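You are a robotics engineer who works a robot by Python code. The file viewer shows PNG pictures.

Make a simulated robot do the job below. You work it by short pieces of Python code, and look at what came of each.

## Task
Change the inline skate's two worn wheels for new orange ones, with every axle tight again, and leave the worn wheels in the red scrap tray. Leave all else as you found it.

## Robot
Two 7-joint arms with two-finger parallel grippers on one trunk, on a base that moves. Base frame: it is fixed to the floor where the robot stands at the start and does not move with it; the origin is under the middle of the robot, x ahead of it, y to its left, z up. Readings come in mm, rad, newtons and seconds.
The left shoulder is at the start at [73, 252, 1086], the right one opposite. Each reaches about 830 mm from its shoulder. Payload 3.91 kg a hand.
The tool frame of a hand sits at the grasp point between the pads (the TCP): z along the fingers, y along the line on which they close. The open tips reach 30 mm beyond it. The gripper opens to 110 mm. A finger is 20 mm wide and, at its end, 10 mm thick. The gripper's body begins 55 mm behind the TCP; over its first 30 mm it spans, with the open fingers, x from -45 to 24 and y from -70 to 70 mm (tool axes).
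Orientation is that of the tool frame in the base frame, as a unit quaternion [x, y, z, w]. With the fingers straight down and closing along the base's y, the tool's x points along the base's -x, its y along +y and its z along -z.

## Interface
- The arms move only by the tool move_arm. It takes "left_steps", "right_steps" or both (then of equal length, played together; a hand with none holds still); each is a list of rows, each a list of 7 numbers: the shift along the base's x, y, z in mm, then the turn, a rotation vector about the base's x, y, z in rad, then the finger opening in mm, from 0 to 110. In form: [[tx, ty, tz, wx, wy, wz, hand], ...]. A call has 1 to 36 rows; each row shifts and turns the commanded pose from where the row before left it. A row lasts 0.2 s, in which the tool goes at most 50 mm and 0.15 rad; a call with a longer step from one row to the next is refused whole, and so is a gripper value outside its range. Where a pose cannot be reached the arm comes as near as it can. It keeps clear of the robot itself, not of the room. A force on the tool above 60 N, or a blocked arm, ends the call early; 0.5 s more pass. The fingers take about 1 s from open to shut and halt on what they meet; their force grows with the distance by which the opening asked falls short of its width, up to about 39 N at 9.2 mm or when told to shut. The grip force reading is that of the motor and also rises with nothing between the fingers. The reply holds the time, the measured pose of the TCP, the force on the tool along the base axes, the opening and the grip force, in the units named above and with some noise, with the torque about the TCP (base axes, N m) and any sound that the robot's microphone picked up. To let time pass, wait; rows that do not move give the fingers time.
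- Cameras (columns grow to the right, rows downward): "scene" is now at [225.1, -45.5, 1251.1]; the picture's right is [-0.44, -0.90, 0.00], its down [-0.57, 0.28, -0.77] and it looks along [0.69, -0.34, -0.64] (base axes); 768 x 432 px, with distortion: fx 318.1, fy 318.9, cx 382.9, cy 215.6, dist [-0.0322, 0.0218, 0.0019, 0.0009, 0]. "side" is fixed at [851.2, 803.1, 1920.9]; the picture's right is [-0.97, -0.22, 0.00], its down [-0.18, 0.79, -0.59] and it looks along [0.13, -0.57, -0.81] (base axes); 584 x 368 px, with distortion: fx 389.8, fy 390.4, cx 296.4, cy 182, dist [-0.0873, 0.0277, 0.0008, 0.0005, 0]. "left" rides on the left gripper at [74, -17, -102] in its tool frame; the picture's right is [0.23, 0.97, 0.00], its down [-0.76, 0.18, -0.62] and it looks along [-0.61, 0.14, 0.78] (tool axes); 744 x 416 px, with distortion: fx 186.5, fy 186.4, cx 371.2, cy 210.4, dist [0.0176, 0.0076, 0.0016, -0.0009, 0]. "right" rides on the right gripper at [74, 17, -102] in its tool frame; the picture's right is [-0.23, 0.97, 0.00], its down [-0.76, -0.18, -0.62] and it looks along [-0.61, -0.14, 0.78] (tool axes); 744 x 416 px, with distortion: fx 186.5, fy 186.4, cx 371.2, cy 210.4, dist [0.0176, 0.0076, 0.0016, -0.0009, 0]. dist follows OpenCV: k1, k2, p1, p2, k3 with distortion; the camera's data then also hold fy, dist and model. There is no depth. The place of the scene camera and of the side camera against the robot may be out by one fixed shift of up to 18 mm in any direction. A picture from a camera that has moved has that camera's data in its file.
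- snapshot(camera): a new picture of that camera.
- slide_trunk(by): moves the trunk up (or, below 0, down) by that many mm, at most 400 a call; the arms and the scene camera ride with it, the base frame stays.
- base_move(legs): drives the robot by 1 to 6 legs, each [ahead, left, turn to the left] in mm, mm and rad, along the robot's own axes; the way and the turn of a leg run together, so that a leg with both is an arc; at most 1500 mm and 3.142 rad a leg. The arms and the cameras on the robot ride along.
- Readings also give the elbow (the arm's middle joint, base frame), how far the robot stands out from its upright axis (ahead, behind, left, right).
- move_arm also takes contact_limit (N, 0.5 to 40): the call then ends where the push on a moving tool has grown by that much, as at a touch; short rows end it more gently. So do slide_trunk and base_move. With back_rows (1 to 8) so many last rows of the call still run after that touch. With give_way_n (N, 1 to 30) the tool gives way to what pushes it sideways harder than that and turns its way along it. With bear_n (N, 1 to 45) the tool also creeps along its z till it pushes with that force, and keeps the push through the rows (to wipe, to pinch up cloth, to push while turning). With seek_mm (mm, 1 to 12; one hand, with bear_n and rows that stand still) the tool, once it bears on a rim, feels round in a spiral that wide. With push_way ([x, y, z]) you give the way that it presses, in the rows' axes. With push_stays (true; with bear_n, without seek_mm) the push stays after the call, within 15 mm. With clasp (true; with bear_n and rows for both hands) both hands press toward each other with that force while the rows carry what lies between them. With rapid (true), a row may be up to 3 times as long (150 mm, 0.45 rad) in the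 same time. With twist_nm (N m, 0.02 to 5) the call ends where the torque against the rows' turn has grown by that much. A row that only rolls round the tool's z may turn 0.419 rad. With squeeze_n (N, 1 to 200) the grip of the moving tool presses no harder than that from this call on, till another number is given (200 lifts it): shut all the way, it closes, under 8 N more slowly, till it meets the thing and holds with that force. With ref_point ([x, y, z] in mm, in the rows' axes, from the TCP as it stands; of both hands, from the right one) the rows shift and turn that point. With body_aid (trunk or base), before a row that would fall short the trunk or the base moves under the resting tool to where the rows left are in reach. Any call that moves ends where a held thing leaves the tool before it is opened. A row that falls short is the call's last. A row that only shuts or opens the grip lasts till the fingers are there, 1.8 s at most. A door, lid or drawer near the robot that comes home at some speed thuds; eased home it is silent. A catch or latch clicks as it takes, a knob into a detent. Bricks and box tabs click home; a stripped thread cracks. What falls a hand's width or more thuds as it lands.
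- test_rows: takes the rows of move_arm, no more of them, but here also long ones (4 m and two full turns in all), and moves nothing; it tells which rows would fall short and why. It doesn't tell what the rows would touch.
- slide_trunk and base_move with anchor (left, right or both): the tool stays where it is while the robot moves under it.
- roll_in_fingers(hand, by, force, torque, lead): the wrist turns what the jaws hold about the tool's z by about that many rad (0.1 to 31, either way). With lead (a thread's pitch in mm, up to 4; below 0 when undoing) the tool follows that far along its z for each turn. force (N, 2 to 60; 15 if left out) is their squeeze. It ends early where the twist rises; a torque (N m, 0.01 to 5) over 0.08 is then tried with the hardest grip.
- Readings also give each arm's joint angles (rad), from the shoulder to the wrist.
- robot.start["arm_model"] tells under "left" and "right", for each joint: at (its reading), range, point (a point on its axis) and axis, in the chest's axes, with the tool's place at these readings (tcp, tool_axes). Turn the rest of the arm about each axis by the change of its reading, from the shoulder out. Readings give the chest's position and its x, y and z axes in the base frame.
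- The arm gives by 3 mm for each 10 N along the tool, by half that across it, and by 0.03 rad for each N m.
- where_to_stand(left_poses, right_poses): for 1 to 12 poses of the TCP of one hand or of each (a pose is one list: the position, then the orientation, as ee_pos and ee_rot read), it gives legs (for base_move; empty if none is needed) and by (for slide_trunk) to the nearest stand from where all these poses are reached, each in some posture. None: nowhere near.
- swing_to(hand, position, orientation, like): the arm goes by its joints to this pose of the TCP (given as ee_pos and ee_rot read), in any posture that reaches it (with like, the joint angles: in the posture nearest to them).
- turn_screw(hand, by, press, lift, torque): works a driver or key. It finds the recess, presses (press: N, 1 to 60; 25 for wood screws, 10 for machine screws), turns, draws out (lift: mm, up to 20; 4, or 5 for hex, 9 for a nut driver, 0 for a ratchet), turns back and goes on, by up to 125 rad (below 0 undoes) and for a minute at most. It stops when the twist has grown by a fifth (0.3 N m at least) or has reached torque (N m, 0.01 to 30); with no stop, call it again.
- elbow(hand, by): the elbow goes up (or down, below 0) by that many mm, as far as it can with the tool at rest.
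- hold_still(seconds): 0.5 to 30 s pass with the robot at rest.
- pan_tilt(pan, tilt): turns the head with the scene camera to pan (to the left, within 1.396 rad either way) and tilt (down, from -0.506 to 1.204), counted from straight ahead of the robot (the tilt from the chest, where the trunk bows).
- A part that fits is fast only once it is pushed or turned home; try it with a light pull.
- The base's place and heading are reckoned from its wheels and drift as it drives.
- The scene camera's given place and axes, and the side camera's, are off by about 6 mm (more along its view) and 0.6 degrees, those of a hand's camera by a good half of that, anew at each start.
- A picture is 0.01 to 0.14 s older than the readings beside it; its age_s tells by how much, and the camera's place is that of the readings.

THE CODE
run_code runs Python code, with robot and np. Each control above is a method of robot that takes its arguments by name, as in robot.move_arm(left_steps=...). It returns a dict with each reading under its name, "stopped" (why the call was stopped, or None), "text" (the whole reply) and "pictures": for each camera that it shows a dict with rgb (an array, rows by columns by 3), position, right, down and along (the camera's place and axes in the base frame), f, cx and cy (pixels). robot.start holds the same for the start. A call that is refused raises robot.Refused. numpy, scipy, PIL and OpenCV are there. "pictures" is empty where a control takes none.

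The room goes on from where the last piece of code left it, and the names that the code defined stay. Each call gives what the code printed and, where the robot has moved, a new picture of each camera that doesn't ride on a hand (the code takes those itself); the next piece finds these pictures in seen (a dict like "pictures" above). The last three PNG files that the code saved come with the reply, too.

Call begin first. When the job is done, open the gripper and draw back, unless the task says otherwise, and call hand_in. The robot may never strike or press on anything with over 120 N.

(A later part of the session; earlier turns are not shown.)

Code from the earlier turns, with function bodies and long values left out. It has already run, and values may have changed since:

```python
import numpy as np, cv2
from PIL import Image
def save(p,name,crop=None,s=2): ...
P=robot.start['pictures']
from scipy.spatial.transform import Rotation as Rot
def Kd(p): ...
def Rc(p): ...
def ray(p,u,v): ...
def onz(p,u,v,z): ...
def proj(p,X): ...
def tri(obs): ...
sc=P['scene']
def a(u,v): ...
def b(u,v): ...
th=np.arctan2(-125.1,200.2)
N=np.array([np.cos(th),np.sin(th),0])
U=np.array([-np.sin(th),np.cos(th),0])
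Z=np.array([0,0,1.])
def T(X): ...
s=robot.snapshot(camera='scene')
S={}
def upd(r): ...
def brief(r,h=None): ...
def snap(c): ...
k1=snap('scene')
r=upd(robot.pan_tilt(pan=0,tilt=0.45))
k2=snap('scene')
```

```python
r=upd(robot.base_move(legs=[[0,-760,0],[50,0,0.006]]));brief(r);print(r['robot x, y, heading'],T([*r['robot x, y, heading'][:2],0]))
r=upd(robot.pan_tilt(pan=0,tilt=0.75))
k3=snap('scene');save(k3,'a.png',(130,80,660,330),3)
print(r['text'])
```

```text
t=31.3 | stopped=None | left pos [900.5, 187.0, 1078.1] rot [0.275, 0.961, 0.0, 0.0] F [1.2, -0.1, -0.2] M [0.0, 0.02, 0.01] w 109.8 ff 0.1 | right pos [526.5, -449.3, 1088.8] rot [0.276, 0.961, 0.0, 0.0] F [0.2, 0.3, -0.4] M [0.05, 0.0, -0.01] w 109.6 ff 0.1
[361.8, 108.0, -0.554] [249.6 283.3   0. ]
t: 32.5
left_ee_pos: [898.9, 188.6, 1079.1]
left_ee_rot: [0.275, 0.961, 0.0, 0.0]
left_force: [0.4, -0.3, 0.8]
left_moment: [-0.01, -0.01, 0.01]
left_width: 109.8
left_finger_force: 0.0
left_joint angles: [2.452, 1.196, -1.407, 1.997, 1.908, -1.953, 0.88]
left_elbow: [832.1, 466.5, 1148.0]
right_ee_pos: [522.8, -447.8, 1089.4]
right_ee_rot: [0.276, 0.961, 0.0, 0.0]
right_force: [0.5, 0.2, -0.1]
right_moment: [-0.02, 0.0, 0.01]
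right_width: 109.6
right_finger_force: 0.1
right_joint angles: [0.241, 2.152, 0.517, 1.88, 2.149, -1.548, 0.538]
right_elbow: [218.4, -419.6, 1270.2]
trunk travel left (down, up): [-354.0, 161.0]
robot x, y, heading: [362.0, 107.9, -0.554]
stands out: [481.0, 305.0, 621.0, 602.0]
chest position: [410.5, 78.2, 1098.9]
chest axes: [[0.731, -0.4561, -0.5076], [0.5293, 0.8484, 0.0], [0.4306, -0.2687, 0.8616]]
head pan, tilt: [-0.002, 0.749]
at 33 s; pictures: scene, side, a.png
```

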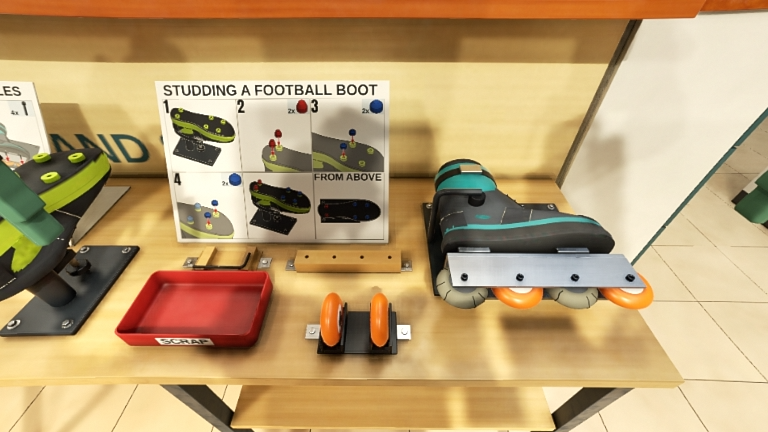

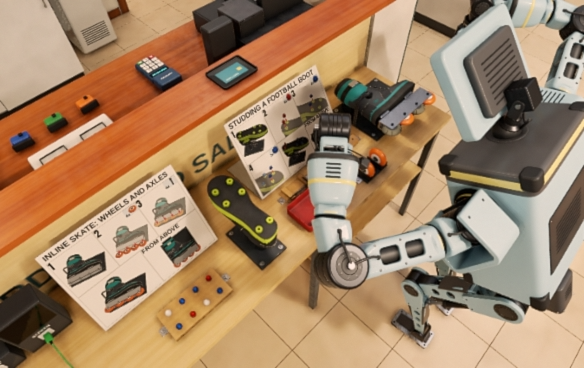

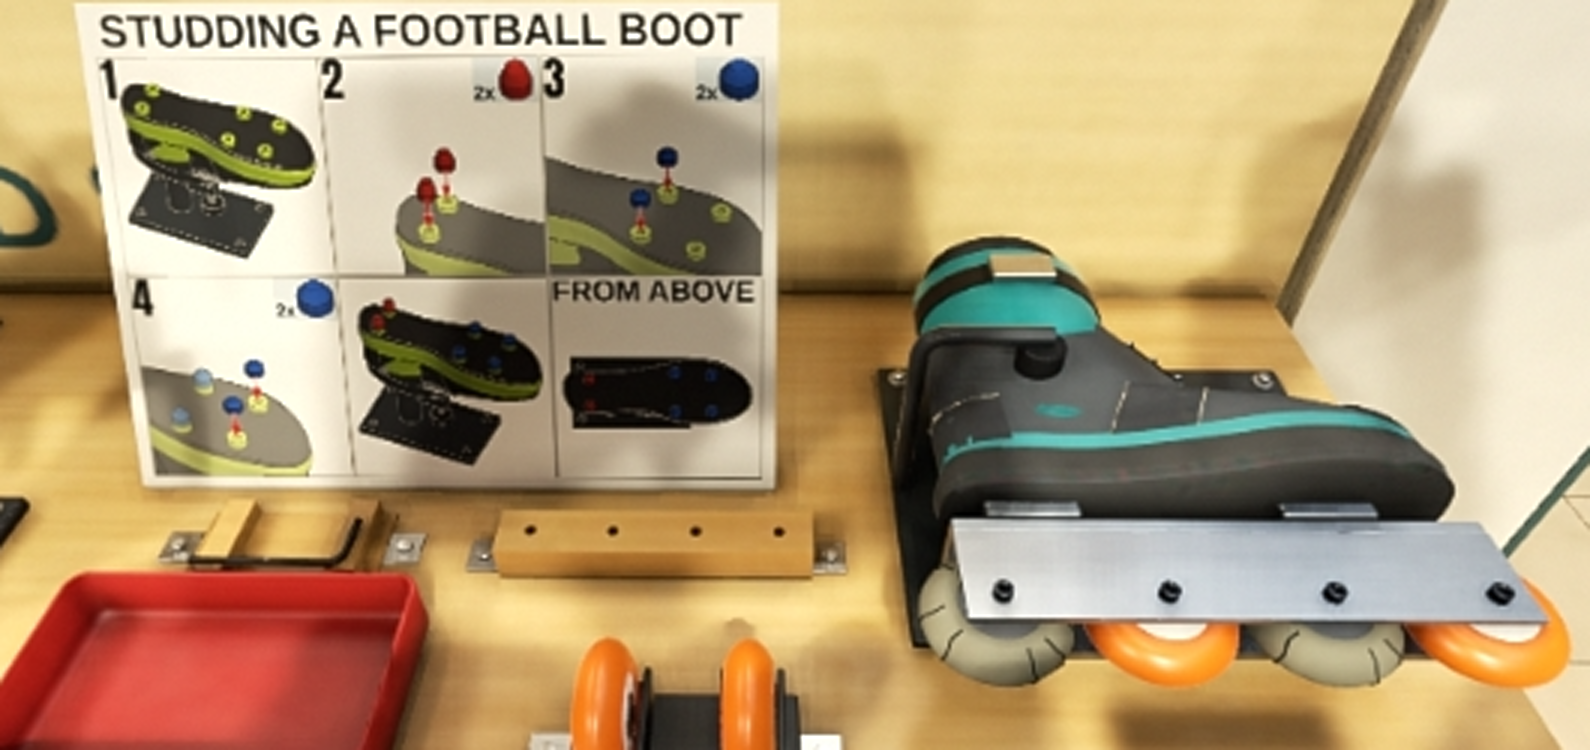

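```python
Rt=np.array([N,U,Z]).T
def B(x): return Rt@np.array(x,float)
def pose(h,r=None):
    r=r or S
    return Rt.T@np.array(r[h+'_ee_pos'],float), Rt.T@Rot.from_quat(r[h+'_ee_rot']).as_matrix()
def ori(z,y):
    z=np.array(z,float);z/=np.linalg.norm(z);y=np.array(y,float);y-=z*(y@z);y/=np.linalg.norm(y)
    return np.array([np.cross(y,z),y,z]).T
def rz(a): return Rot.from_rotvec([0,0,a]).as_matrix()
def ru(a): return Rot.from_rotvec([0,a,0]).as_matrix()
def rn(a): return Rot.from_rotvec([a,0,0]).as_matrix()
DOWN=ori([0,0,-1],[0,1,0])
W={'left':110,'right':110}
def mkrows(p0,R0,p1,R1,w,step=35,ast=0.12,nmin=1):
    d=B(np.array(p1,float)-p0); rv=B(Rot.from_matrix(R1@R0.T).as_rotvec())
    n=max(nmin,int(np.ceil(np.linalg.norm(d)/step)),int(np.ceil(np.linalg.norm(rv)/ast)))
    return [[*map(float,d/n),*map(float,rv/n),float(w)]]*n
def rep(h,r):
    p,R=pose(h,r)
    known=('t:','left_','right_','trunk travel','robot x','stands out','chest ','head pan','left joints allow','right joints allow')
    ex=[l for l in r['text'].split('\n') if not l.startswith(known)]
    print('t%.0f %s p%s z%s y%s F%s M%s w%.1f ff%.1f q%s %s %s'%(r['t'],h[0],np.round(p,1),np.array2string(R[:,2],precision=3),np.array2string(R[:,1],precision=3),np.round(T(r[h+'_force']),1),np.array2string(T(r[h+'_moment']),precision=2),r[h+'_width'],r[h+'_finger_force'],np.array2string(np.array(r[h+'_joint angles']),precision=2),r['stopped'] or '',' / '.join(ex)))
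def rows(h,rw,quiet=False,**kw):
    for i in range(0,len(rw),36):
        r=upd(robot.move_arm(**{h+'_steps':rw[i:i+36]},**kw))
        if r['stopped']: break
    if not quiet or r['stopped']: rep(h,r)
    return r
def go(h,p=None,R=None,w=None,step=35,ast=0.12,nmin=1,hold=0,quiet=False,**kw):
    p0,R0=pose(h)
    if w is not None: W[h]=w
    rw=mkrows(p0,R0,p0 if p is None else p,R0 if R is None else R,W[h],step,ast,nmin)+[[0,0,0,0,0,0,float(W[h])]]*hold
    return rows(h,rw,quiet,**kw)
def rel(h,d=(0,0,0),rv=(0,0,0),w=None,n=None,hold=0,quiet=False,**kw):
    if w is not None: W[h]=w
    d=B(d);rv=B(rv)
    n=n or max(1,int(np.ceil(np.linalg.norm(d)/30)),int(np.ceil(np.linalg.norm(rv)/0.12)))
    return rows(h,[[*map(float,d/n),*map(float,rv/n),float(W[h])]]*n+[[0,0,0,0,0,0,float(W[h])]]*hold,quiet,**kw)
def test(h,*wps):
    p0,R0=pose(h);rw=[]
    for p,R in wps:
        rw+=mkrows(p0,R0,p,R,W[h],100,0.4);p0,R0=np.array(p,float),R
    r=robot.test_rows(**{h+'_steps':rw});print(len(rw),r['text'])
# kinematics
AM=robot.start['arm_model']
def chest():
    return np.array(S['chest position'],float),np.array(S['chest axes'],float).T
def fk(h,q,full=False):
    m=AM[h];R=np.eye(3);t=np.zeros(3);pts=[]
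    for i in range(7):
        ax=np.array(m['axis'][i]);ax=ax/np.linalg.norm(ax);pt=np.array(m['point'][i])
        pts.append(R@pt+t)
        Ri=Rot.from_rotvec(ax*(q[i]-m['at'][i])).as_matrix()
        t=t+R@(pt-Ri@pt);R=R@Ri
    c,C=chest()
    p=Rt.T@(c+C@(R@np.array(m['tcp'])+t));RR=Rt.T@C@R@np.array(m['tool_axes']).T
    if full: return p,RR,[Rt.T@(c+C@x) for x in pts]
    return p,RR
from scipy.optimize import least_squares
def ik(h,p,R,q0=None,mid=0.0):
    rg=np.array(AM[h]['range']);q0=np.array(S[h+'_joint angles'] if q0 is None else q0,float)
    q0=np.clip(q0,rg[:,0]+1e-3,rg[:,1]-1e-3)
    def f(q):
        pp,RR=fk(h,q)
        return np.r_[pp-p,200*Rot.from_matrix(RR@R.T).as_rotvec(),0.5*(q-q0),mid*((q-rg.mean(1))/(rg[:,1]-rg[:,0])*2)**3]
    s=least_squares(f,q0,bounds=(rg[:,0],rg[:,1]))
    return s.x,np.linalg.norm(s.fun[:6])
for h in W: print(pose(h)[0],fk(h,S[h+'_joint angles'])[0])
def cam(c):
    r=robot.snapshot(camera=c);p=dict(r['pictures'][c])
    if c in W: p['tcp']=pose(c)
    for k in('position','right','down','along'): p[k]=Rt.T@np.array(p[k],float)
    return p
test('left',([790,577,930],DOWN))
go('left',[700,577,1000],DOWN,w=60);go('left',[810,577,900],DOWN,hold=2)
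c1=cam('left');save(c1,'a.png',(222,60,522,260),5)
```

```text
[ 662.4  636.3 1079.1] [ 664.   636.6 1078.4]
[ 680.7 -102.7 1089.4] [ 682.3 -101.4 1088.1]
3 every row is in reach
t34 l p[702.3 576.  999.1] z[-0.002  0.001 -1.   ] y[-0.001  1.     0.001] F[-0.   0.2 -0.4] M[-0.01  0.01 -0.03] w59.7 ff0.2 q[ 2.28  1.05 -1.47  2.01  1.76 -1.76  0.98]  
t35 l p[809.6 577.6 901. ] z[ 0.  0. -1.] y[-0.001  1.     0.   ] F[-1.1  0.3 -0.5] M[-0.01 -0.03  0.05] w59.7 ff0.0 q[ 2.12  0.85 -1.59  1.6   1.58 -1.56  0.75]
at 35 s; pictures: scene, side, a.png
```

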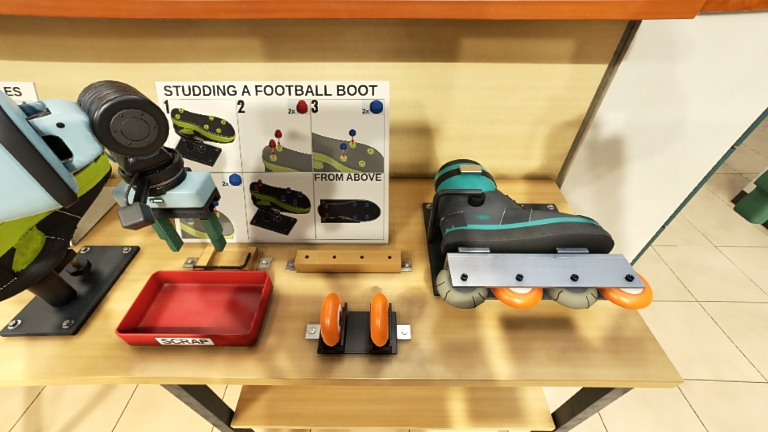

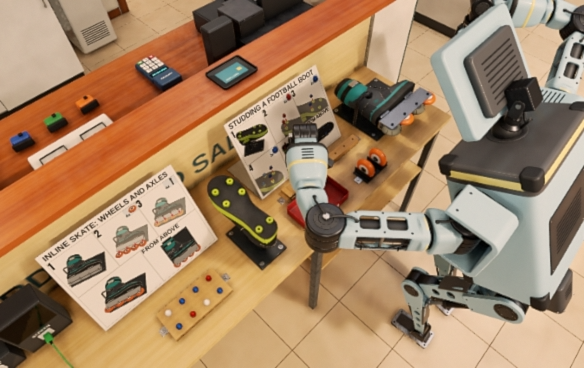

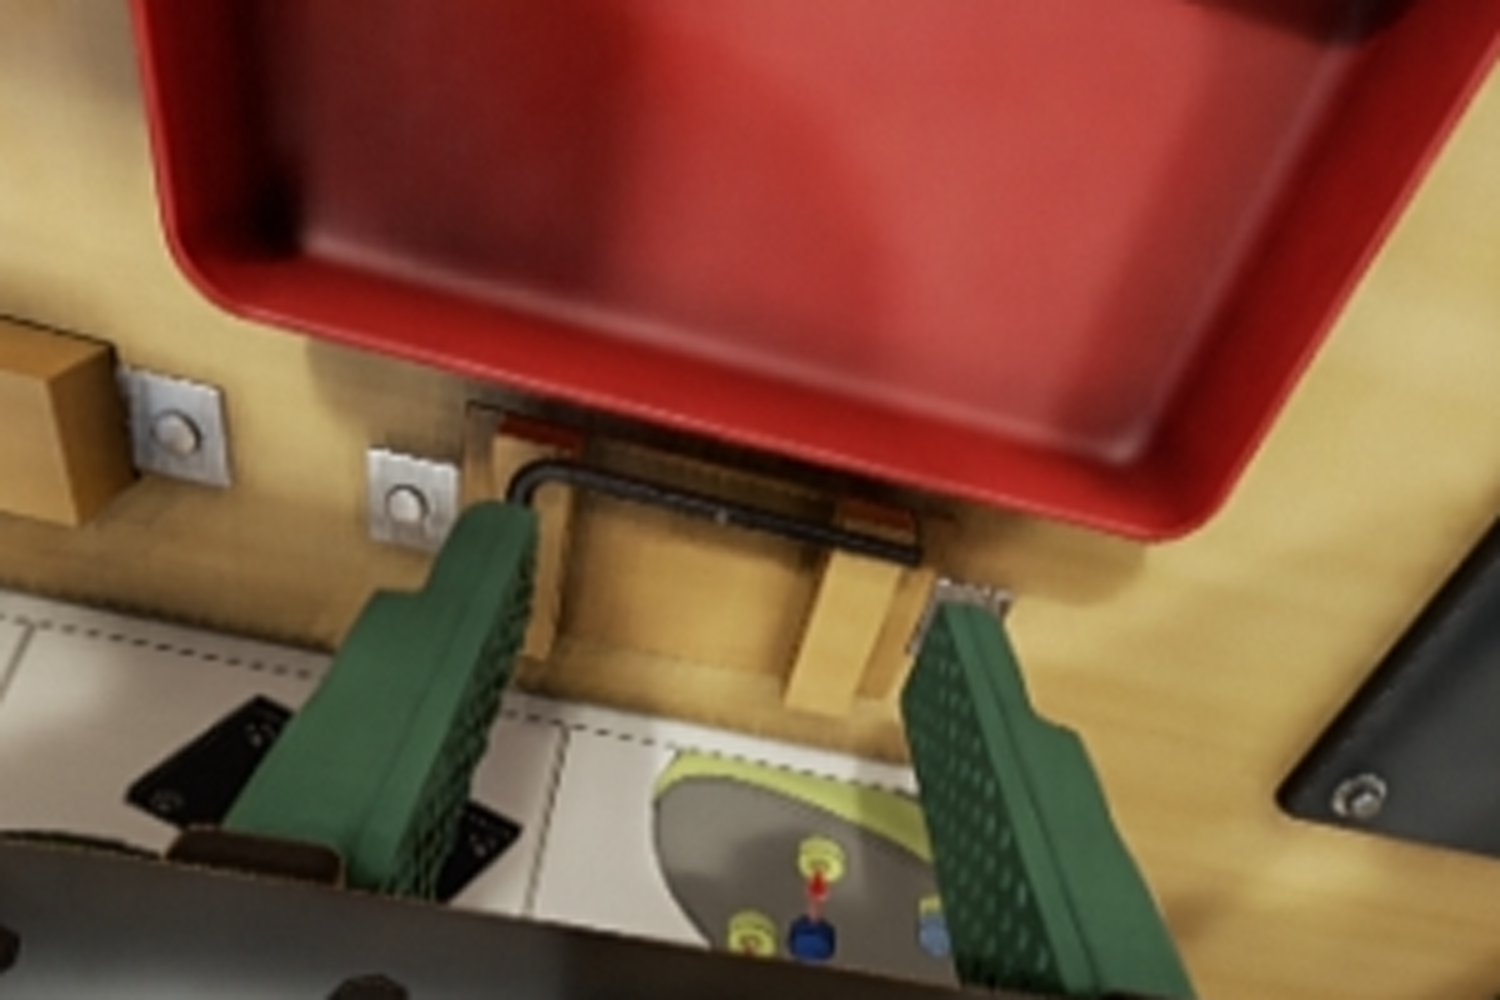

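```python
def ortho(p,n0,n1,u0,u1,z,s=8,grid=10,gamma=1.0):
    # picture: up = +n, left = +u
    ns=n1-(np.arange(int((n1-n0)*s))+.5)/s;us=u1-(np.arange(int((u1-u0)*s))+.5)/s
    uu,nn=np.meshgrid(us,ns);X=np.stack([nn,uu,np.full_like(nn,z)],-1)
    im=sample(p,X,gamma)
    if grid:
        for n in range(int(np.ceil(n0/grid))*grid,int(n1),grid):
            y=int((n1-n)*s);cv2.line(im,(0,y),(12,y),(0,0,255),1);cv2.putText(im,str(n),(14,y+4),0,0.4,(0,0,255),1)
            for u in range(int(np.ceil(u0/grid))*grid,int(u1),grid):
                cv2.circle(im,(int((u1-u)*s),y),1,(0,255,255),-1)
        for u in range(int(np.ceil(u0/grid))*grid,int(u1),grid):
            x=int((u1-u)*s);cv2.line(im,(x,0),(x,12),(0,0,255),1);cv2.putText(im,str(u),(x-12,24),0,0.4,(0,0,255),1)
    return im
def projv(p,X):
    c=(X-p['position'])@Rc(p);x=c[...,0]/c[...,2];y=c[...,1]/c[...,2]
    k1_,k2_,p1,p2,k3_=p['dist'];r2=x*x+y*y;f=1+k1_*r2+k2_*r2*r2
    xd=x*f+2*p1*x*y+p2*(r2+2*x*x);yd=y*f+p1*(r2+2*y*y)+2*p2*x*y
    uv=np.stack([p['f']*xd+p['cx'],p['fy']*yd+p['cy']],-1);uv[c[...,2]<=0]=-100
    return uv
def sample(p,X,gamma=1.0):
    uv=projv(p,X).astype(np.float32)
    im=cv2.remap(p['rgb'],uv[...,0],uv[...,1],cv2.INTER_CUBIC)
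    if gamma!=1: im=(255*(im/255.)**gamma).astype(np.uint8)
    return np.ascontiguousarray(im)
def show(ims,name='a.png',cols=None):
    if not isinstance(ims,list): ims=[ims]
    cols=cols or len(ims);h=max(i.shape[0] for i in ims);w=max(i.shape[1] for i in ims)
    out=np.full((h*int(np.ceil(len(ims)/cols)),w*cols,3),255,np.uint8)
    for k,i in enumerate(ims): out[(k//cols)*h:(k//cols)*h+i.shape[0],(k%cols)*w:(k%cols)*w+i.shape[1]]=i
    Image.fromarray(out).save(name)
go('left',[850,577,880],DOWN,w=110,hold=4);c2=cam('left')
go('left',[850,530,880],DOWN,hold=2);c3=cam('left')
go('left',[810,560,880],DOWN,hold=2);c4=cam('left')
show([ortho(c,805,905,510,640,815,6,gamma=.7) for c in(c1,c2,c3,c4)],cols=2)
```

```text
t37 l p[850.  575.  880.6] z[ 0.002 -0.001 -1.   ] y[-0.001  1.    -0.001] F[ 0.3 -1.3  0.8] M[ 0.01  0.01 -0.03] w109.6 ff0.1 q[ 2.08  0.74 -1.59  1.4   1.56 -1.53  0.65]  
t38 l p[847.1 530.6 880.9] z[ 0.005 -0.003 -1.   ] y[-0.001  1.    -0.003] F[-0.1 -0.1  0.1] M[-0.01  0.03 -0.03] w109.6 ff0.1 q[ 2.09  0.67 -1.6   1.42  1.56 -1.52  0.75]  
t38 l p[812.6 560.7 877.4] z[-0.006  0.    -1.   ] y[0.003 1.    0.   ] F[-0.2  0.2  0. ] M[ 0.02 -0.03  0.02] w109.6 ff0.1 q[ 2.08  0.81 -1.59  1.59  1.55 -1.53  0.78]
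at 39 s; pictures: scene, side, a.png
```

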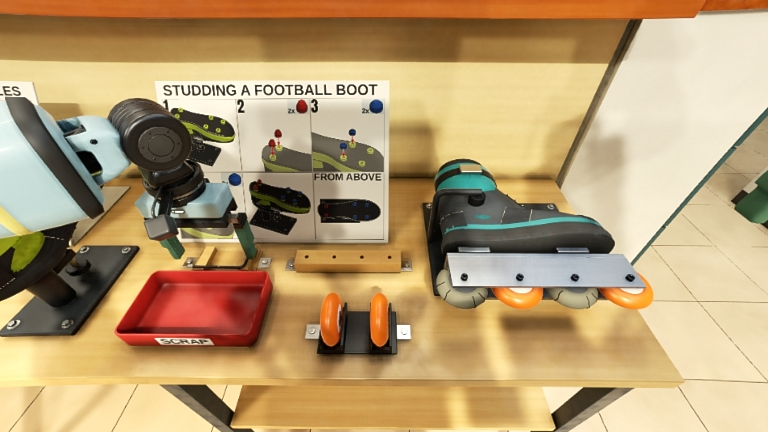

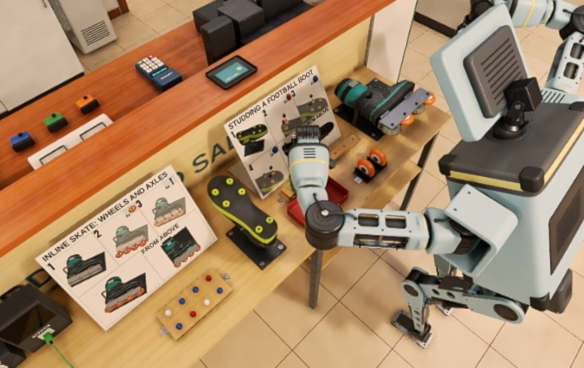

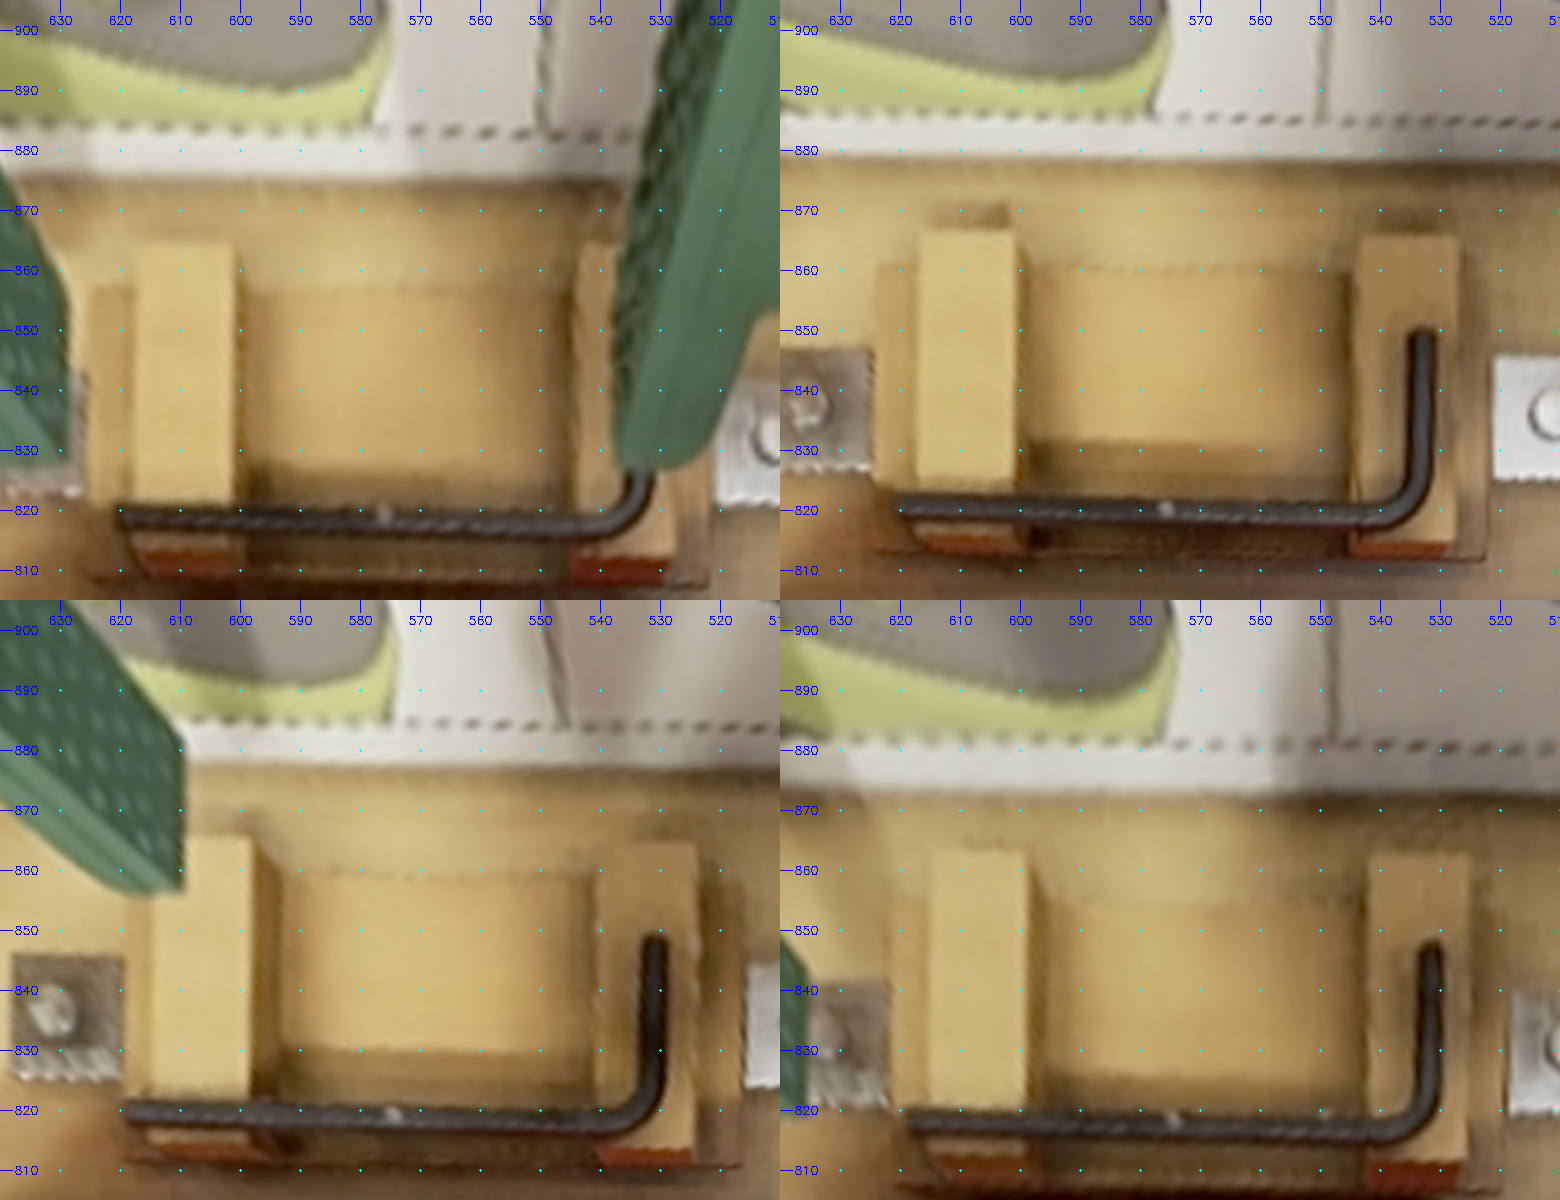

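```python
for i in range(8):
    r=upd(robot.hold_still(seconds=0.5));rep('left',r);print('   ',T(r['chest position']),r['chest axes'][0],r['robot x, y, heading'],pose('right')[0])
s=robot.snapshot(camera='left');print(s.keys())
for i in range(3):
    s=robot.snapshot(camera='left')['pictures']['left'];print(T(s['position']),np.array2string(T(s['along']),precision=4),s['age_s'])
```

```text
t39 l p[812.6 560.7 877.7] z[-0.006  0.    -1.   ] y[0.001 1.    0.   ] F[-0.5  1.  -0.9] M[-0.01  0.01 -0.03] w109.6 ff0.1 q[ 2.08  0.81 -1.59  1.59  1.56 -1.53  0.78]  
    [ 306.3  282.6 1100.5] [0.731, -0.456, -0.5077] [362.0, 107.9, -0.554] [ 680.7 -102.7 1089.4]
t40 l p[812.7 560.8 877.7] z[-0.006  0.    -1.   ] y[0.001 1.    0.   ] F[0.1 0.1 1.2] M[-0.01 -0.02 -0.03] w109.6 ff0.0 q[ 2.08  0.81 -1.59  1.59  1.56 -1.53  0.78]  
    [ 306.3  282.6 1100.5] [0.731, -0.4561, -0.5076] [362.0, 107.9, -0.554] [ 680.7 -102.7 1089.4]
t40 l p[812.6 560.7 877.7] z[-0.006  0.    -1.   ] y[0.001 1.    0.   ] F[-0.2  0.1  0.2] M[-0.01  0.   -0.01] w109.6 ff0.0 q[ 2.08  0.81 -1.59  1.59  1.56 -1.53  0.78]  
    [ 306.3  282.6 1100.5] [0.731, -0.4561, -0.5076] [362.0, 107.9, -0.554] [ 680.7 -102.7 1089.4]
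t40 l p[812.6 560.7 877.7] z[-0.006  0.    -1.   ] y[0.001 1.    0.   ] F[ 1.1  0.2 -0.3] M[0.06 0.   0.  ] w109.6 ff0.0 q[ 2.08  0.81 -1.59  1.59  1.56 -1.53  0.78]  
    [ 306.3  282.6 1100.5] [0.731, -0.4561, -0.5076] [362.0, 107.9, -0.554] [ 680.7 -102.7 1089.4]
t41 l p[812.6 560.7 877.7] z[-0.006  0.    -1.   ] y[0.001 1.    0.   ] F[-0.3  1.2  0. ] M[0.   0.04 0.  ] w109.6 ff0.1 q[ 2.08  0.81 -1.59  1.59  1.56 -1.53  0.78]  
    [ 306.3  282.6 1100.5] [0.731, -0.4561, -0.5076] [362.0, 107.9, -0.554] [ 680.7 -102.7 1089.4]
t42 l p[812.7 560.8 877.7] z[-0.006  0.    -1.   ] y[0.001 1.    0.   ] F[-0.6 -0.4  0.3] M[-0.02  0.01 -0.03] w109.6 ff0.1 q[ 2.08  0.81 -1.59  1.59  1.56 -1.53  0.78]  
    [ 306.3  282.6 1100.5] [0.731, -0.4561, -0.5076] [362.0, 107.9, -0.554] [ 680.7 -102.7 1089.4]
t42 l p[812.6 560.7 877.7] z[-0.006  0.    -1.   ] y[0.001 1.    0.   ] F[-0.1 -0.2  0.2] M[-0.   -0.01  0.  ] w109.6 ff0.0 q[ 2.08  0.81 -1.59  1.59  1.56 -1.53  0.78]  
    [ 306.3  282.6 1100.5] [0.731, -0.4561, -0.5076] [362.0, 107.9, -0.554] [ 680.7 -102.7 1089.4]
t43 l p[812.6 560.7 877.7] z[-0.006  0.    -1.   ] y[0.001 1.    0.   ] F[ 1.5 -0.2  0. ] M[-0.02 -0.02  0.01] w109.6 ff0.0 q[ 2.08  0.81 -1.59  1.59  1.56 -1.53  0.78]  
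    [ 306.3  282.6 1100.5] [0.731, -0.4561, -0.5076] [362.0, 107.9, -0.554] [ 680.7 -102.7 1089.4]
dict_keys(['stopped', 'text', 'taken', 'pictures'])
[738.4 544.6 981.2] [ 0.6027  0.1407 -0.7854] 0.029
[738.4 544.6 981.2] [ 0.6027  0.1407 -0.7854] 0.029
[738.4 544.6 981.2] [ 0.6027  0.1407 -0.7854] 0.029
at 43 s; pictures: scene, side
```

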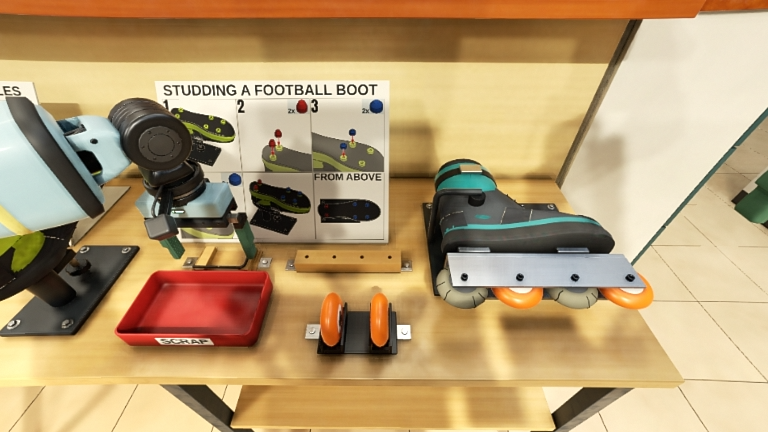

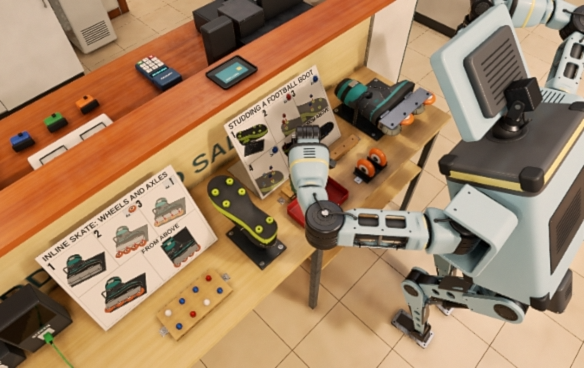

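```python
def err(h,p,R):
    p0,R0=pose(h);return np.array(p,float)-p0,Rot.from_matrix(R@R0.T).as_rotvec()
def fine(h,p,R,tol=0.35,atol=0.003,it=5,verbose=False,**kw):
    for i in range(it):
        d,rv=err(h,p,R)
        if verbose: print('  e',np.round(d,2).tolist(),np.round(rv,4).tolist())
        if np.linalg.norm(d)<tol and np.linalg.norm(rv)<atol: break
        g=1 if i==0 else 0.8
        r=rel(h,d*g,rv*g,hold=1,quiet=True,**kw)
        if r['stopped']: break
    d,rv=err(h,p,R);print(' fine',h[0],'at',pose(h)[0],'err',np.round(d,2).tolist(),np.round(rv,4).tolist())
go('left',[800,560,940],DOWN,quiet=True)
go('left',[830,350,940],DOWN,quiet=True)
fine('left',[830,350,920],DOWN,verbose=True)
for d in([0.5,0,0],[0.5,0,0],[0.5,0,0],[-0.5,0,0],[-0.5,0,0],[-0.5,0,0],[0,0.5,0],[0,0.5,0],[0,-0.5,0],[0,-0.5,0]):
    rel('left',d,hold=1,quiet=True);print(pose('left')[0])
c=cam('left');show([ortho(c,670,890,230,470,815,4,grid=20,gamma=.8)]);save(c,'b.png')
print(S['left_joint angles'])
```

```text
e [0.59, -1.42, -21.6] [-0.0019, -0.0006, -0.0011]
  e [-1.68, 0.34, -0.8] [-0.0006, 0.0019, -0.0011]
  e [0.46, 1.44, -0.9] [0.0, 0.0, 0.0008]
  e [1.23, -1.5, 1.1] [0.0008, 0.0044, 0.0008]
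  e [0.66, 0.74, 0.2] [-0.0022, -0.0069, 0.0008]
 fine l at [829.8 350.6 919.6] err [0.2, -0.6, 0.4] [-0.0006, 0.0019, -0.0011]
[830.6 347.9 920.5]
[830.6 347.9 920.4]
[831.7 349.3 920.5]
[831.1 349.1 920.3]
[831.2 349.3 920.1]
[830.8 350.1 919.1]
[830.1 351.8 919.7]
[830. 351. 919.]
[829.3 350.4 919.2]
[829.4 350.3 919.2]
[2.157, 0.288, -1.587, 1.335, 1.62, -1.581, 1.045]
at 54 s; pictures: scene, side, a.png, b.png
```

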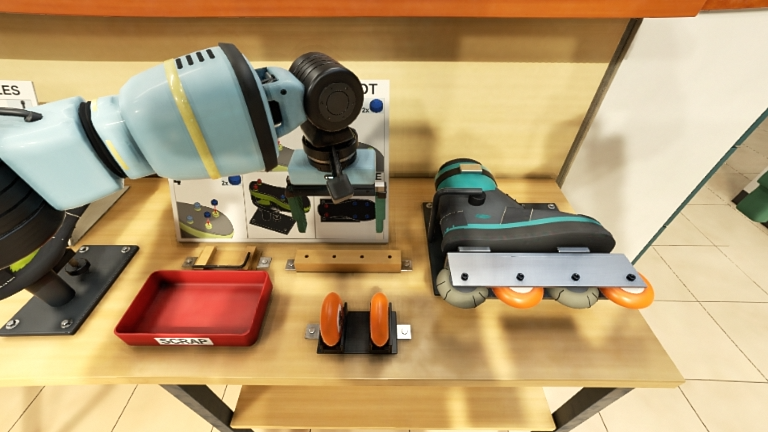

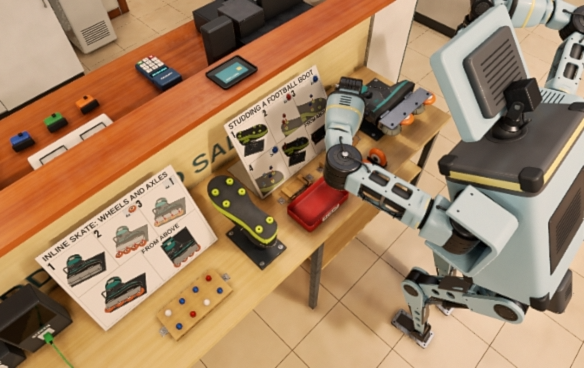

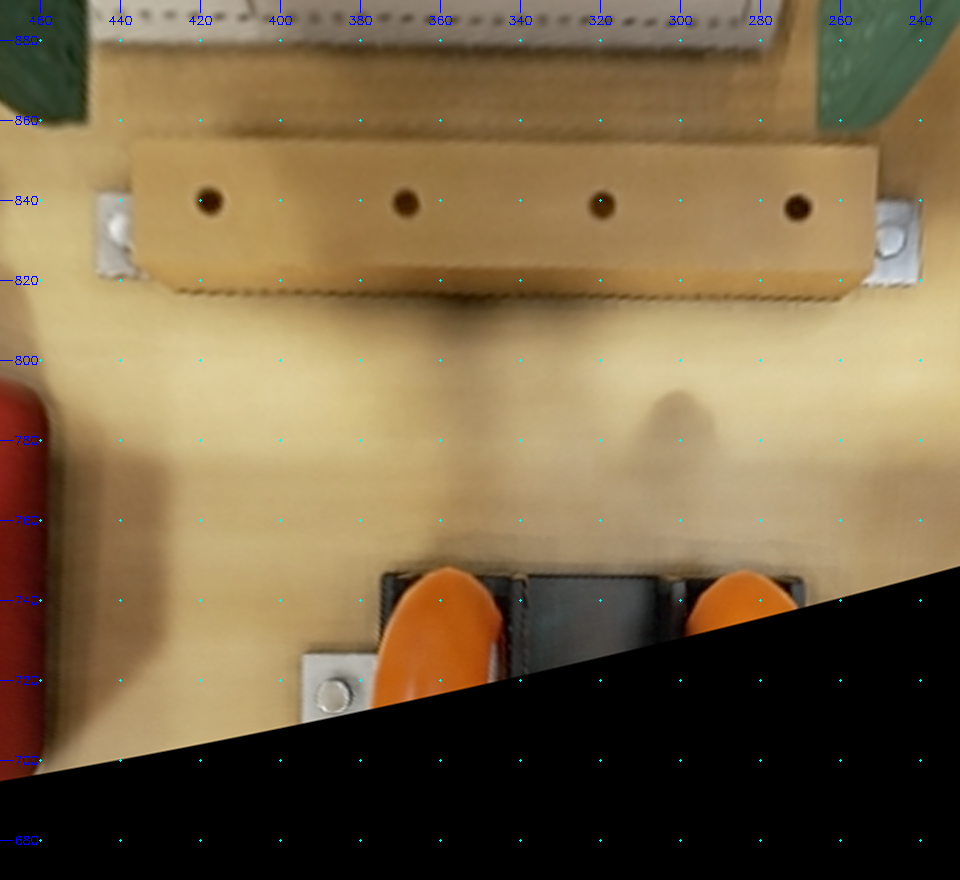

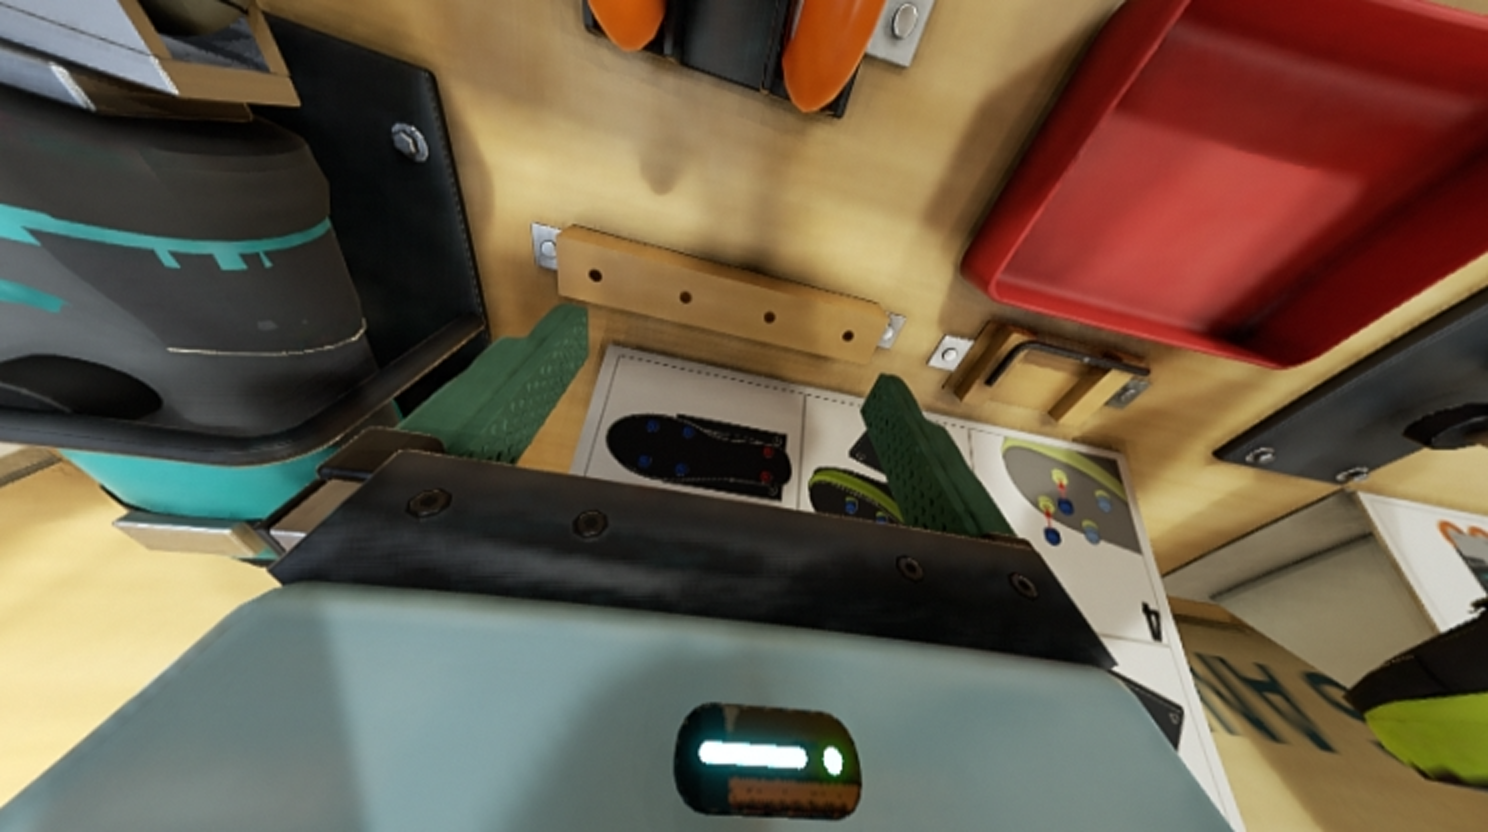

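```python
VL=[c]
views=[([835,345,920],rz(0.7)@DOWN),([835,345,920],rz(1.4)@DOWN),([835,345,960],rz(0.5)@ru(0.3)@DOWN),([835,345,900],ru(0.25)@DOWN),
([835,345,900],ru(-0.35)@DOWN),([835,360,900],rn(0.3)@DOWN),([835,330,915],rn(-0.3)@DOWN),([835,345,920],rz(-0.7)@DOWN),([835,345,920],rz(-1.4)@DOWN),([850,345,890],DOWN)]
test('left',*views[:5])
for p,R in views:
    r=go('left',p,R,hold=2)
    if r['stopped']: break
    VL.append(cam('left'))
show([ortho(c,810,870,250,440,815,3,grid=20) for c in VL],cols=3)
```

```text
11 every row is in reach
t56 l p[836.  344.2 921.7] z[-0.    -0.003 -1.   ] y[-0.642  0.767 -0.002] F[0.  0.5 0.9] M[ 0.02 -0.01 -0.02] w109.6 ff0.1 q[ 2.16  0.26 -1.59  1.28  1.63 -1.58  1.72]  
t57 l p[836.2 345.1 919.2] z[ 0.  0. -1.] y[-0.987  0.162  0.   ] F[-0.6  0.1  0.2] M[ 0.03  0.02 -0.01] w109.6 ff0.1 q[ 2.15  0.26 -1.59  1.3   1.62 -1.58  2.44]  
t59 l p[832.5 344.5 959.6] z[-0.258 -0.146 -0.955] y[-0.476  0.879 -0.005] F[-0.8 -0.1  0.2] M[-0.01  0.01  0.01] w109.6 ff0.1 q[ 2.12  0.21 -1.43  1.04  1.81 -1.77  1.37]  
t61 l p[836.6 346.1 899. ] z[-0.247  0.004 -0.969] y[0.004 1.    0.003] F[0.5 0.2 0.8] M[ 0.03 -0.03 -0.03] w109.6 ff0.1 q[ 2.08  0.15 -1.53  0.99  1.72 -1.75  0.86]  
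t62 l p[835.1 345.4 899.5] z[ 0.346  0.002 -0.938] y[-0.005  1.     0.   ] F[ 0.1  0.2 -0.4] M[-0.04  0.    0.02] w109.6 ff0.0 q[ 2.11  0.37 -1.62  1.62  1.24 -1.42  1.29]  
t64 l p[835.5 359.1 902.3] z[-0.001  0.292 -0.957] y[0.001 0.957 0.292] F[0.2 0.  0.6] M[ 0.01 -0.03 -0.02] w109.6 ff0.2 q[ 2.15  0.15 -1.68  1.2   1.51 -1.75  1.04]  
t65 l p[834.7 330.5 912.9] z[ 0.001 -0.298 -0.955] y[ 0.003  0.955 -0.298] F[-0.2  0.2  0.1] M[ 0.03 -0.01  0.03] w109.6 ff0.2 q[ 2.02  0.37 -1.43  1.38  1.63 -1.41  0.99]  
t67 l p[833.4 344.7 921.3] z[ 0.002 -0.    -1.   ] y[0.646 0.763 0.001] F[ 0.3 -0.3 -0.2] M[0.03 0.02 0.03] w109.6 ff0.1 q[ 2.11  0.26 -1.53  1.3   1.57 -1.62  0.33]  
t69 l p[836.9 345.5 919.6] z[ 0.002  0.004 -1.   ] y[0.985 0.173 0.002] F[-0.7 -0.3 -0.5] M[-0.   -0.01  0.  ] w109.6 ff0.1 q[ 2.11  0.26 -1.53  1.29  1.57 -1.62 -0.37]  
t72 l p[849.3 342.4 891.1] z[ 0.004 -0.001 -1.   ] y[ 0.001  1.    -0.001] F[ 1.1  0.7 -0.3] M[-0.01  0.02  0.  ] w109.6 ff0.1 q[ 2.08  0.23 -1.55  1.22  1.54 -1.57  0.99]
at 72 s; pictures: scene, side, a.png
```

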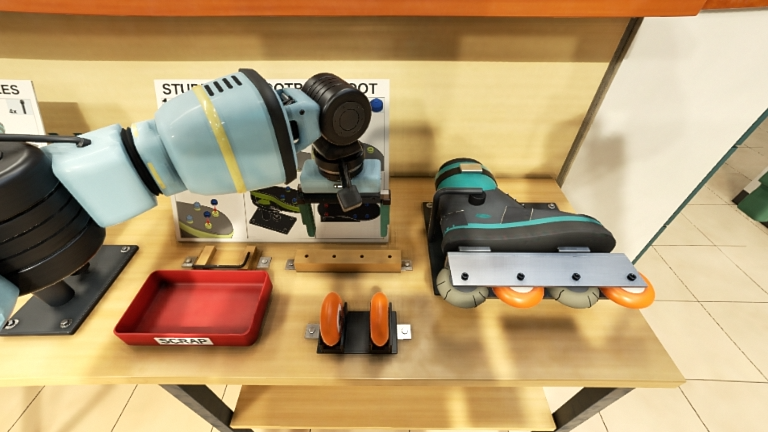

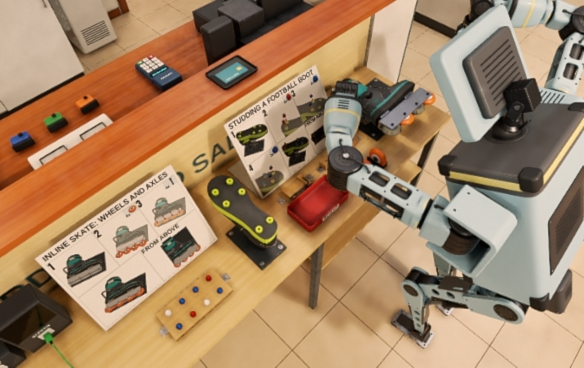

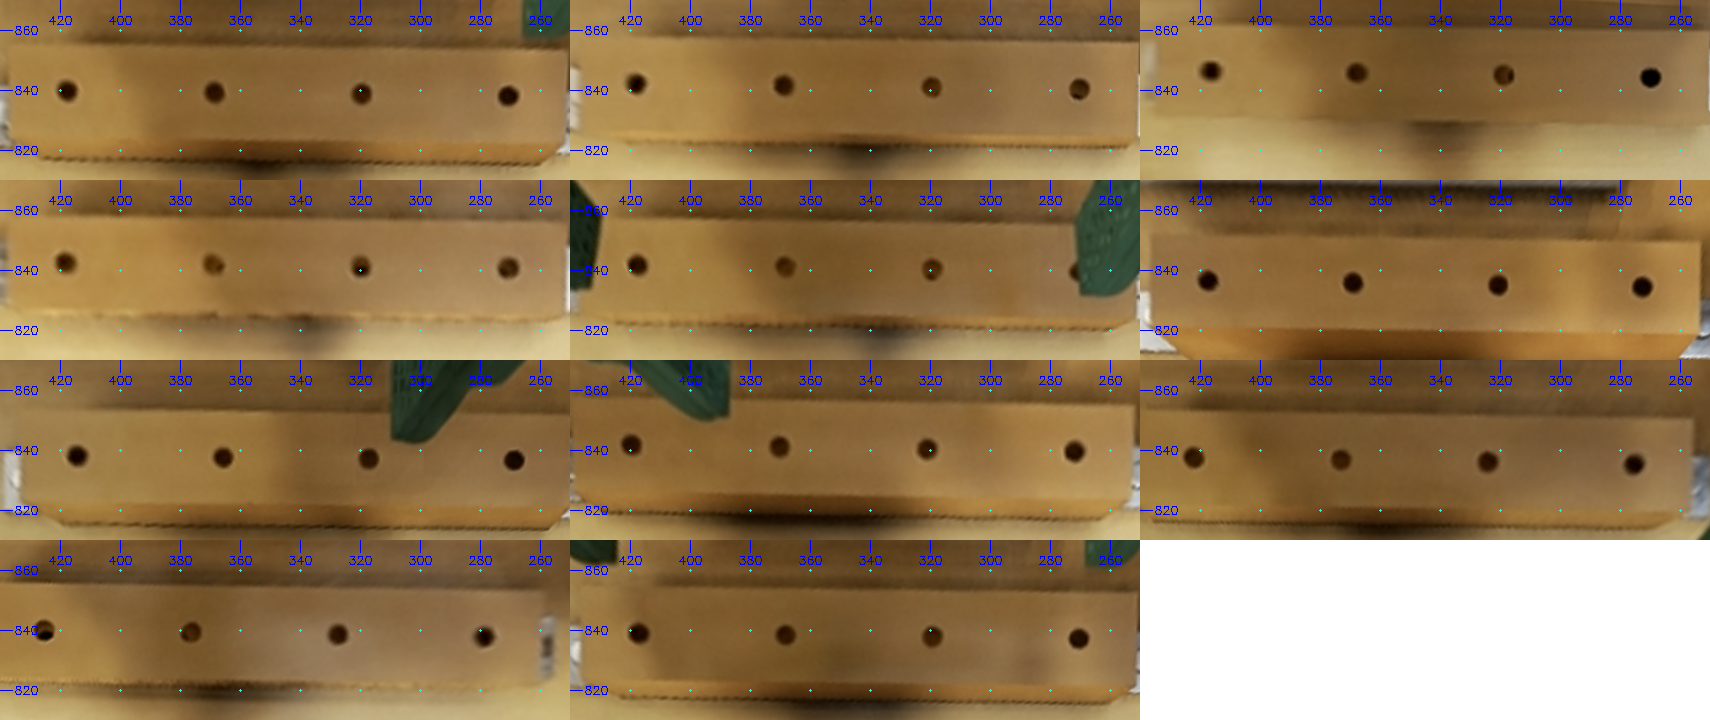

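```python
from scipy import ndimage as ndi
def blob(p,X,rad=3.3,win=12,s=6,dark=True):
    X=np.array(X,float)
    im=ortho(p,X[0]-win-8,X[0]+win+8,X[1]-win-8,X[1]+win+8,X[2],s,grid=0).astype(np.float32)
    g=np.log(im[...,0]+20)
    k=int((rad+3.5)*s);yy,xx=np.mgrid[-k:k+1,-k:k+1];rr=np.hypot(yy,xx)/s
    t=1/(1+np.exp(-(rr-rad)*2.5))
    if not dark:t=1-t
    m=cv2.matchTemplate(g,t.astype(np.float32),cv2.TM_CCOEFF_NORMED)
    iy,ix=np.unravel_index(m.argmax(),m.shape)
    Y=np.array([X[0]+win+8-(iy+k+.5)/s,X[1]+win+8-(ix+k+.5)/s,X[2]])
    return Y,projv(p,Y[None])[0],float(m.max())
H0=np.array([[840,418,815],[839,369,815],[839,320,815],[838,271,815.]])
def collect(V):
    obs=[]
    for i,c in enumerate(V):
        for j,X in enumerate(H0):
            Y,uv,m=blob(c,X)
            if m>0.85: obs.append((i,j,uv))
    return obs
def corr(c,x):
    c=dict(c);R=Rc(c);c['position']=c['position']+R@x[:3];R=R@Rot.from_rotvec(x[3:6]).as_matrix()
    c['right'],c['down'],c['along']=R.T
    return c
def calib(V,obs,fixH=None):
    def f(x):
        H=x[6:].reshape(-1,3) if fixH is None else fixH;cs=[corr(c,x) for c in V]
        return np.r_[np.concatenate([projv(cs[i],H[j][None])[0]-uv for i,j,uv in obs])/0.25,x[:3]/3,x[3:6]/0.006]
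    s=least_squares(f,np.r_[np.zeros(6),H0.ravel()] if fixH is None else np.zeros(6),loss='soft_l1')
    cov=np.linalg.inv(s.jac.T@s.jac)
    print('x',np.round(s.x[:6],4).tolist(),'sd',np.round(np.sqrt(np.diag(cov))[:9],4).tolist());print(s.x[6:].reshape(-1,3))
    res=s.fun[:-6].reshape(-1,2)*0.25;print('rms',np.sqrt((res**2).mean()))
    for i in range(len(V)): print(i,np.round([r for r,o in zip(res,obs) if o[0]==i],1).tolist())
    return s.x
oL=collect(VL);xL=calib(VL,oL)
```

```text
x [6.0001, -1.0215, 10.4608, -0.0021, -0.0084, -0.026] sd [0.889, 0.8523, 1.7591, 0.0035, 0.0039, 0.0027, 0.3127, 1.0054, 1.4189]
[[842.4 420.3 808.7]
 [842.4 372.1 809.7]
 [842.5 324.  810.6]
 [842.4 276.  811.6]]
rms 0.6035557980718615
0 [[0.3, -0.1], [0.4, -0.3], [0.5, -0.6], [0.4, -0.7]]
1 [[-1.2, -0.9], [-1.1, -0.9], [-0.9, -0.9], [-0.9, -0.8]]
2 [[-0.0, -0.5], [-0.1, -0.1], [-0.1, 0.1], [-0.2, 0.1]]
3 [[-1.0, 0.1], [-0.6, 0.3], [-0.5, 0.3], [-0.1, -0.0]]
4 [[-0.0, 0.2], [0.0, -0.2], [-0.2, -0.1]]
5 [[0.4, -0.1], [-0.3, 0.1], [-0.6, 0.1], [-1.1, 0.2]]
6 [[0.3, 0.1], [0.4, 0.0], [0.6, -0.3], [0.8, -0.5]]
7 [[1.9, -0.0], [1.7, -0.2], [1.4, -0.5], [1.0, -0.5]]
8 [[-0.2, 1.0], [-0.1, 0.8], [0.0, 0.6], [0.0, 0.8]]
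9 [[-0.3, 0.1], [-0.6, -0.0], [-0.4, 0.1], [-0.5, 0.5]]
10 [[0.7, 0.9], [0.4, 0.8], [0.5, 0.6], [0.3, 0.4]]
at 72 s; pictures: none, as the robot has not moved
```

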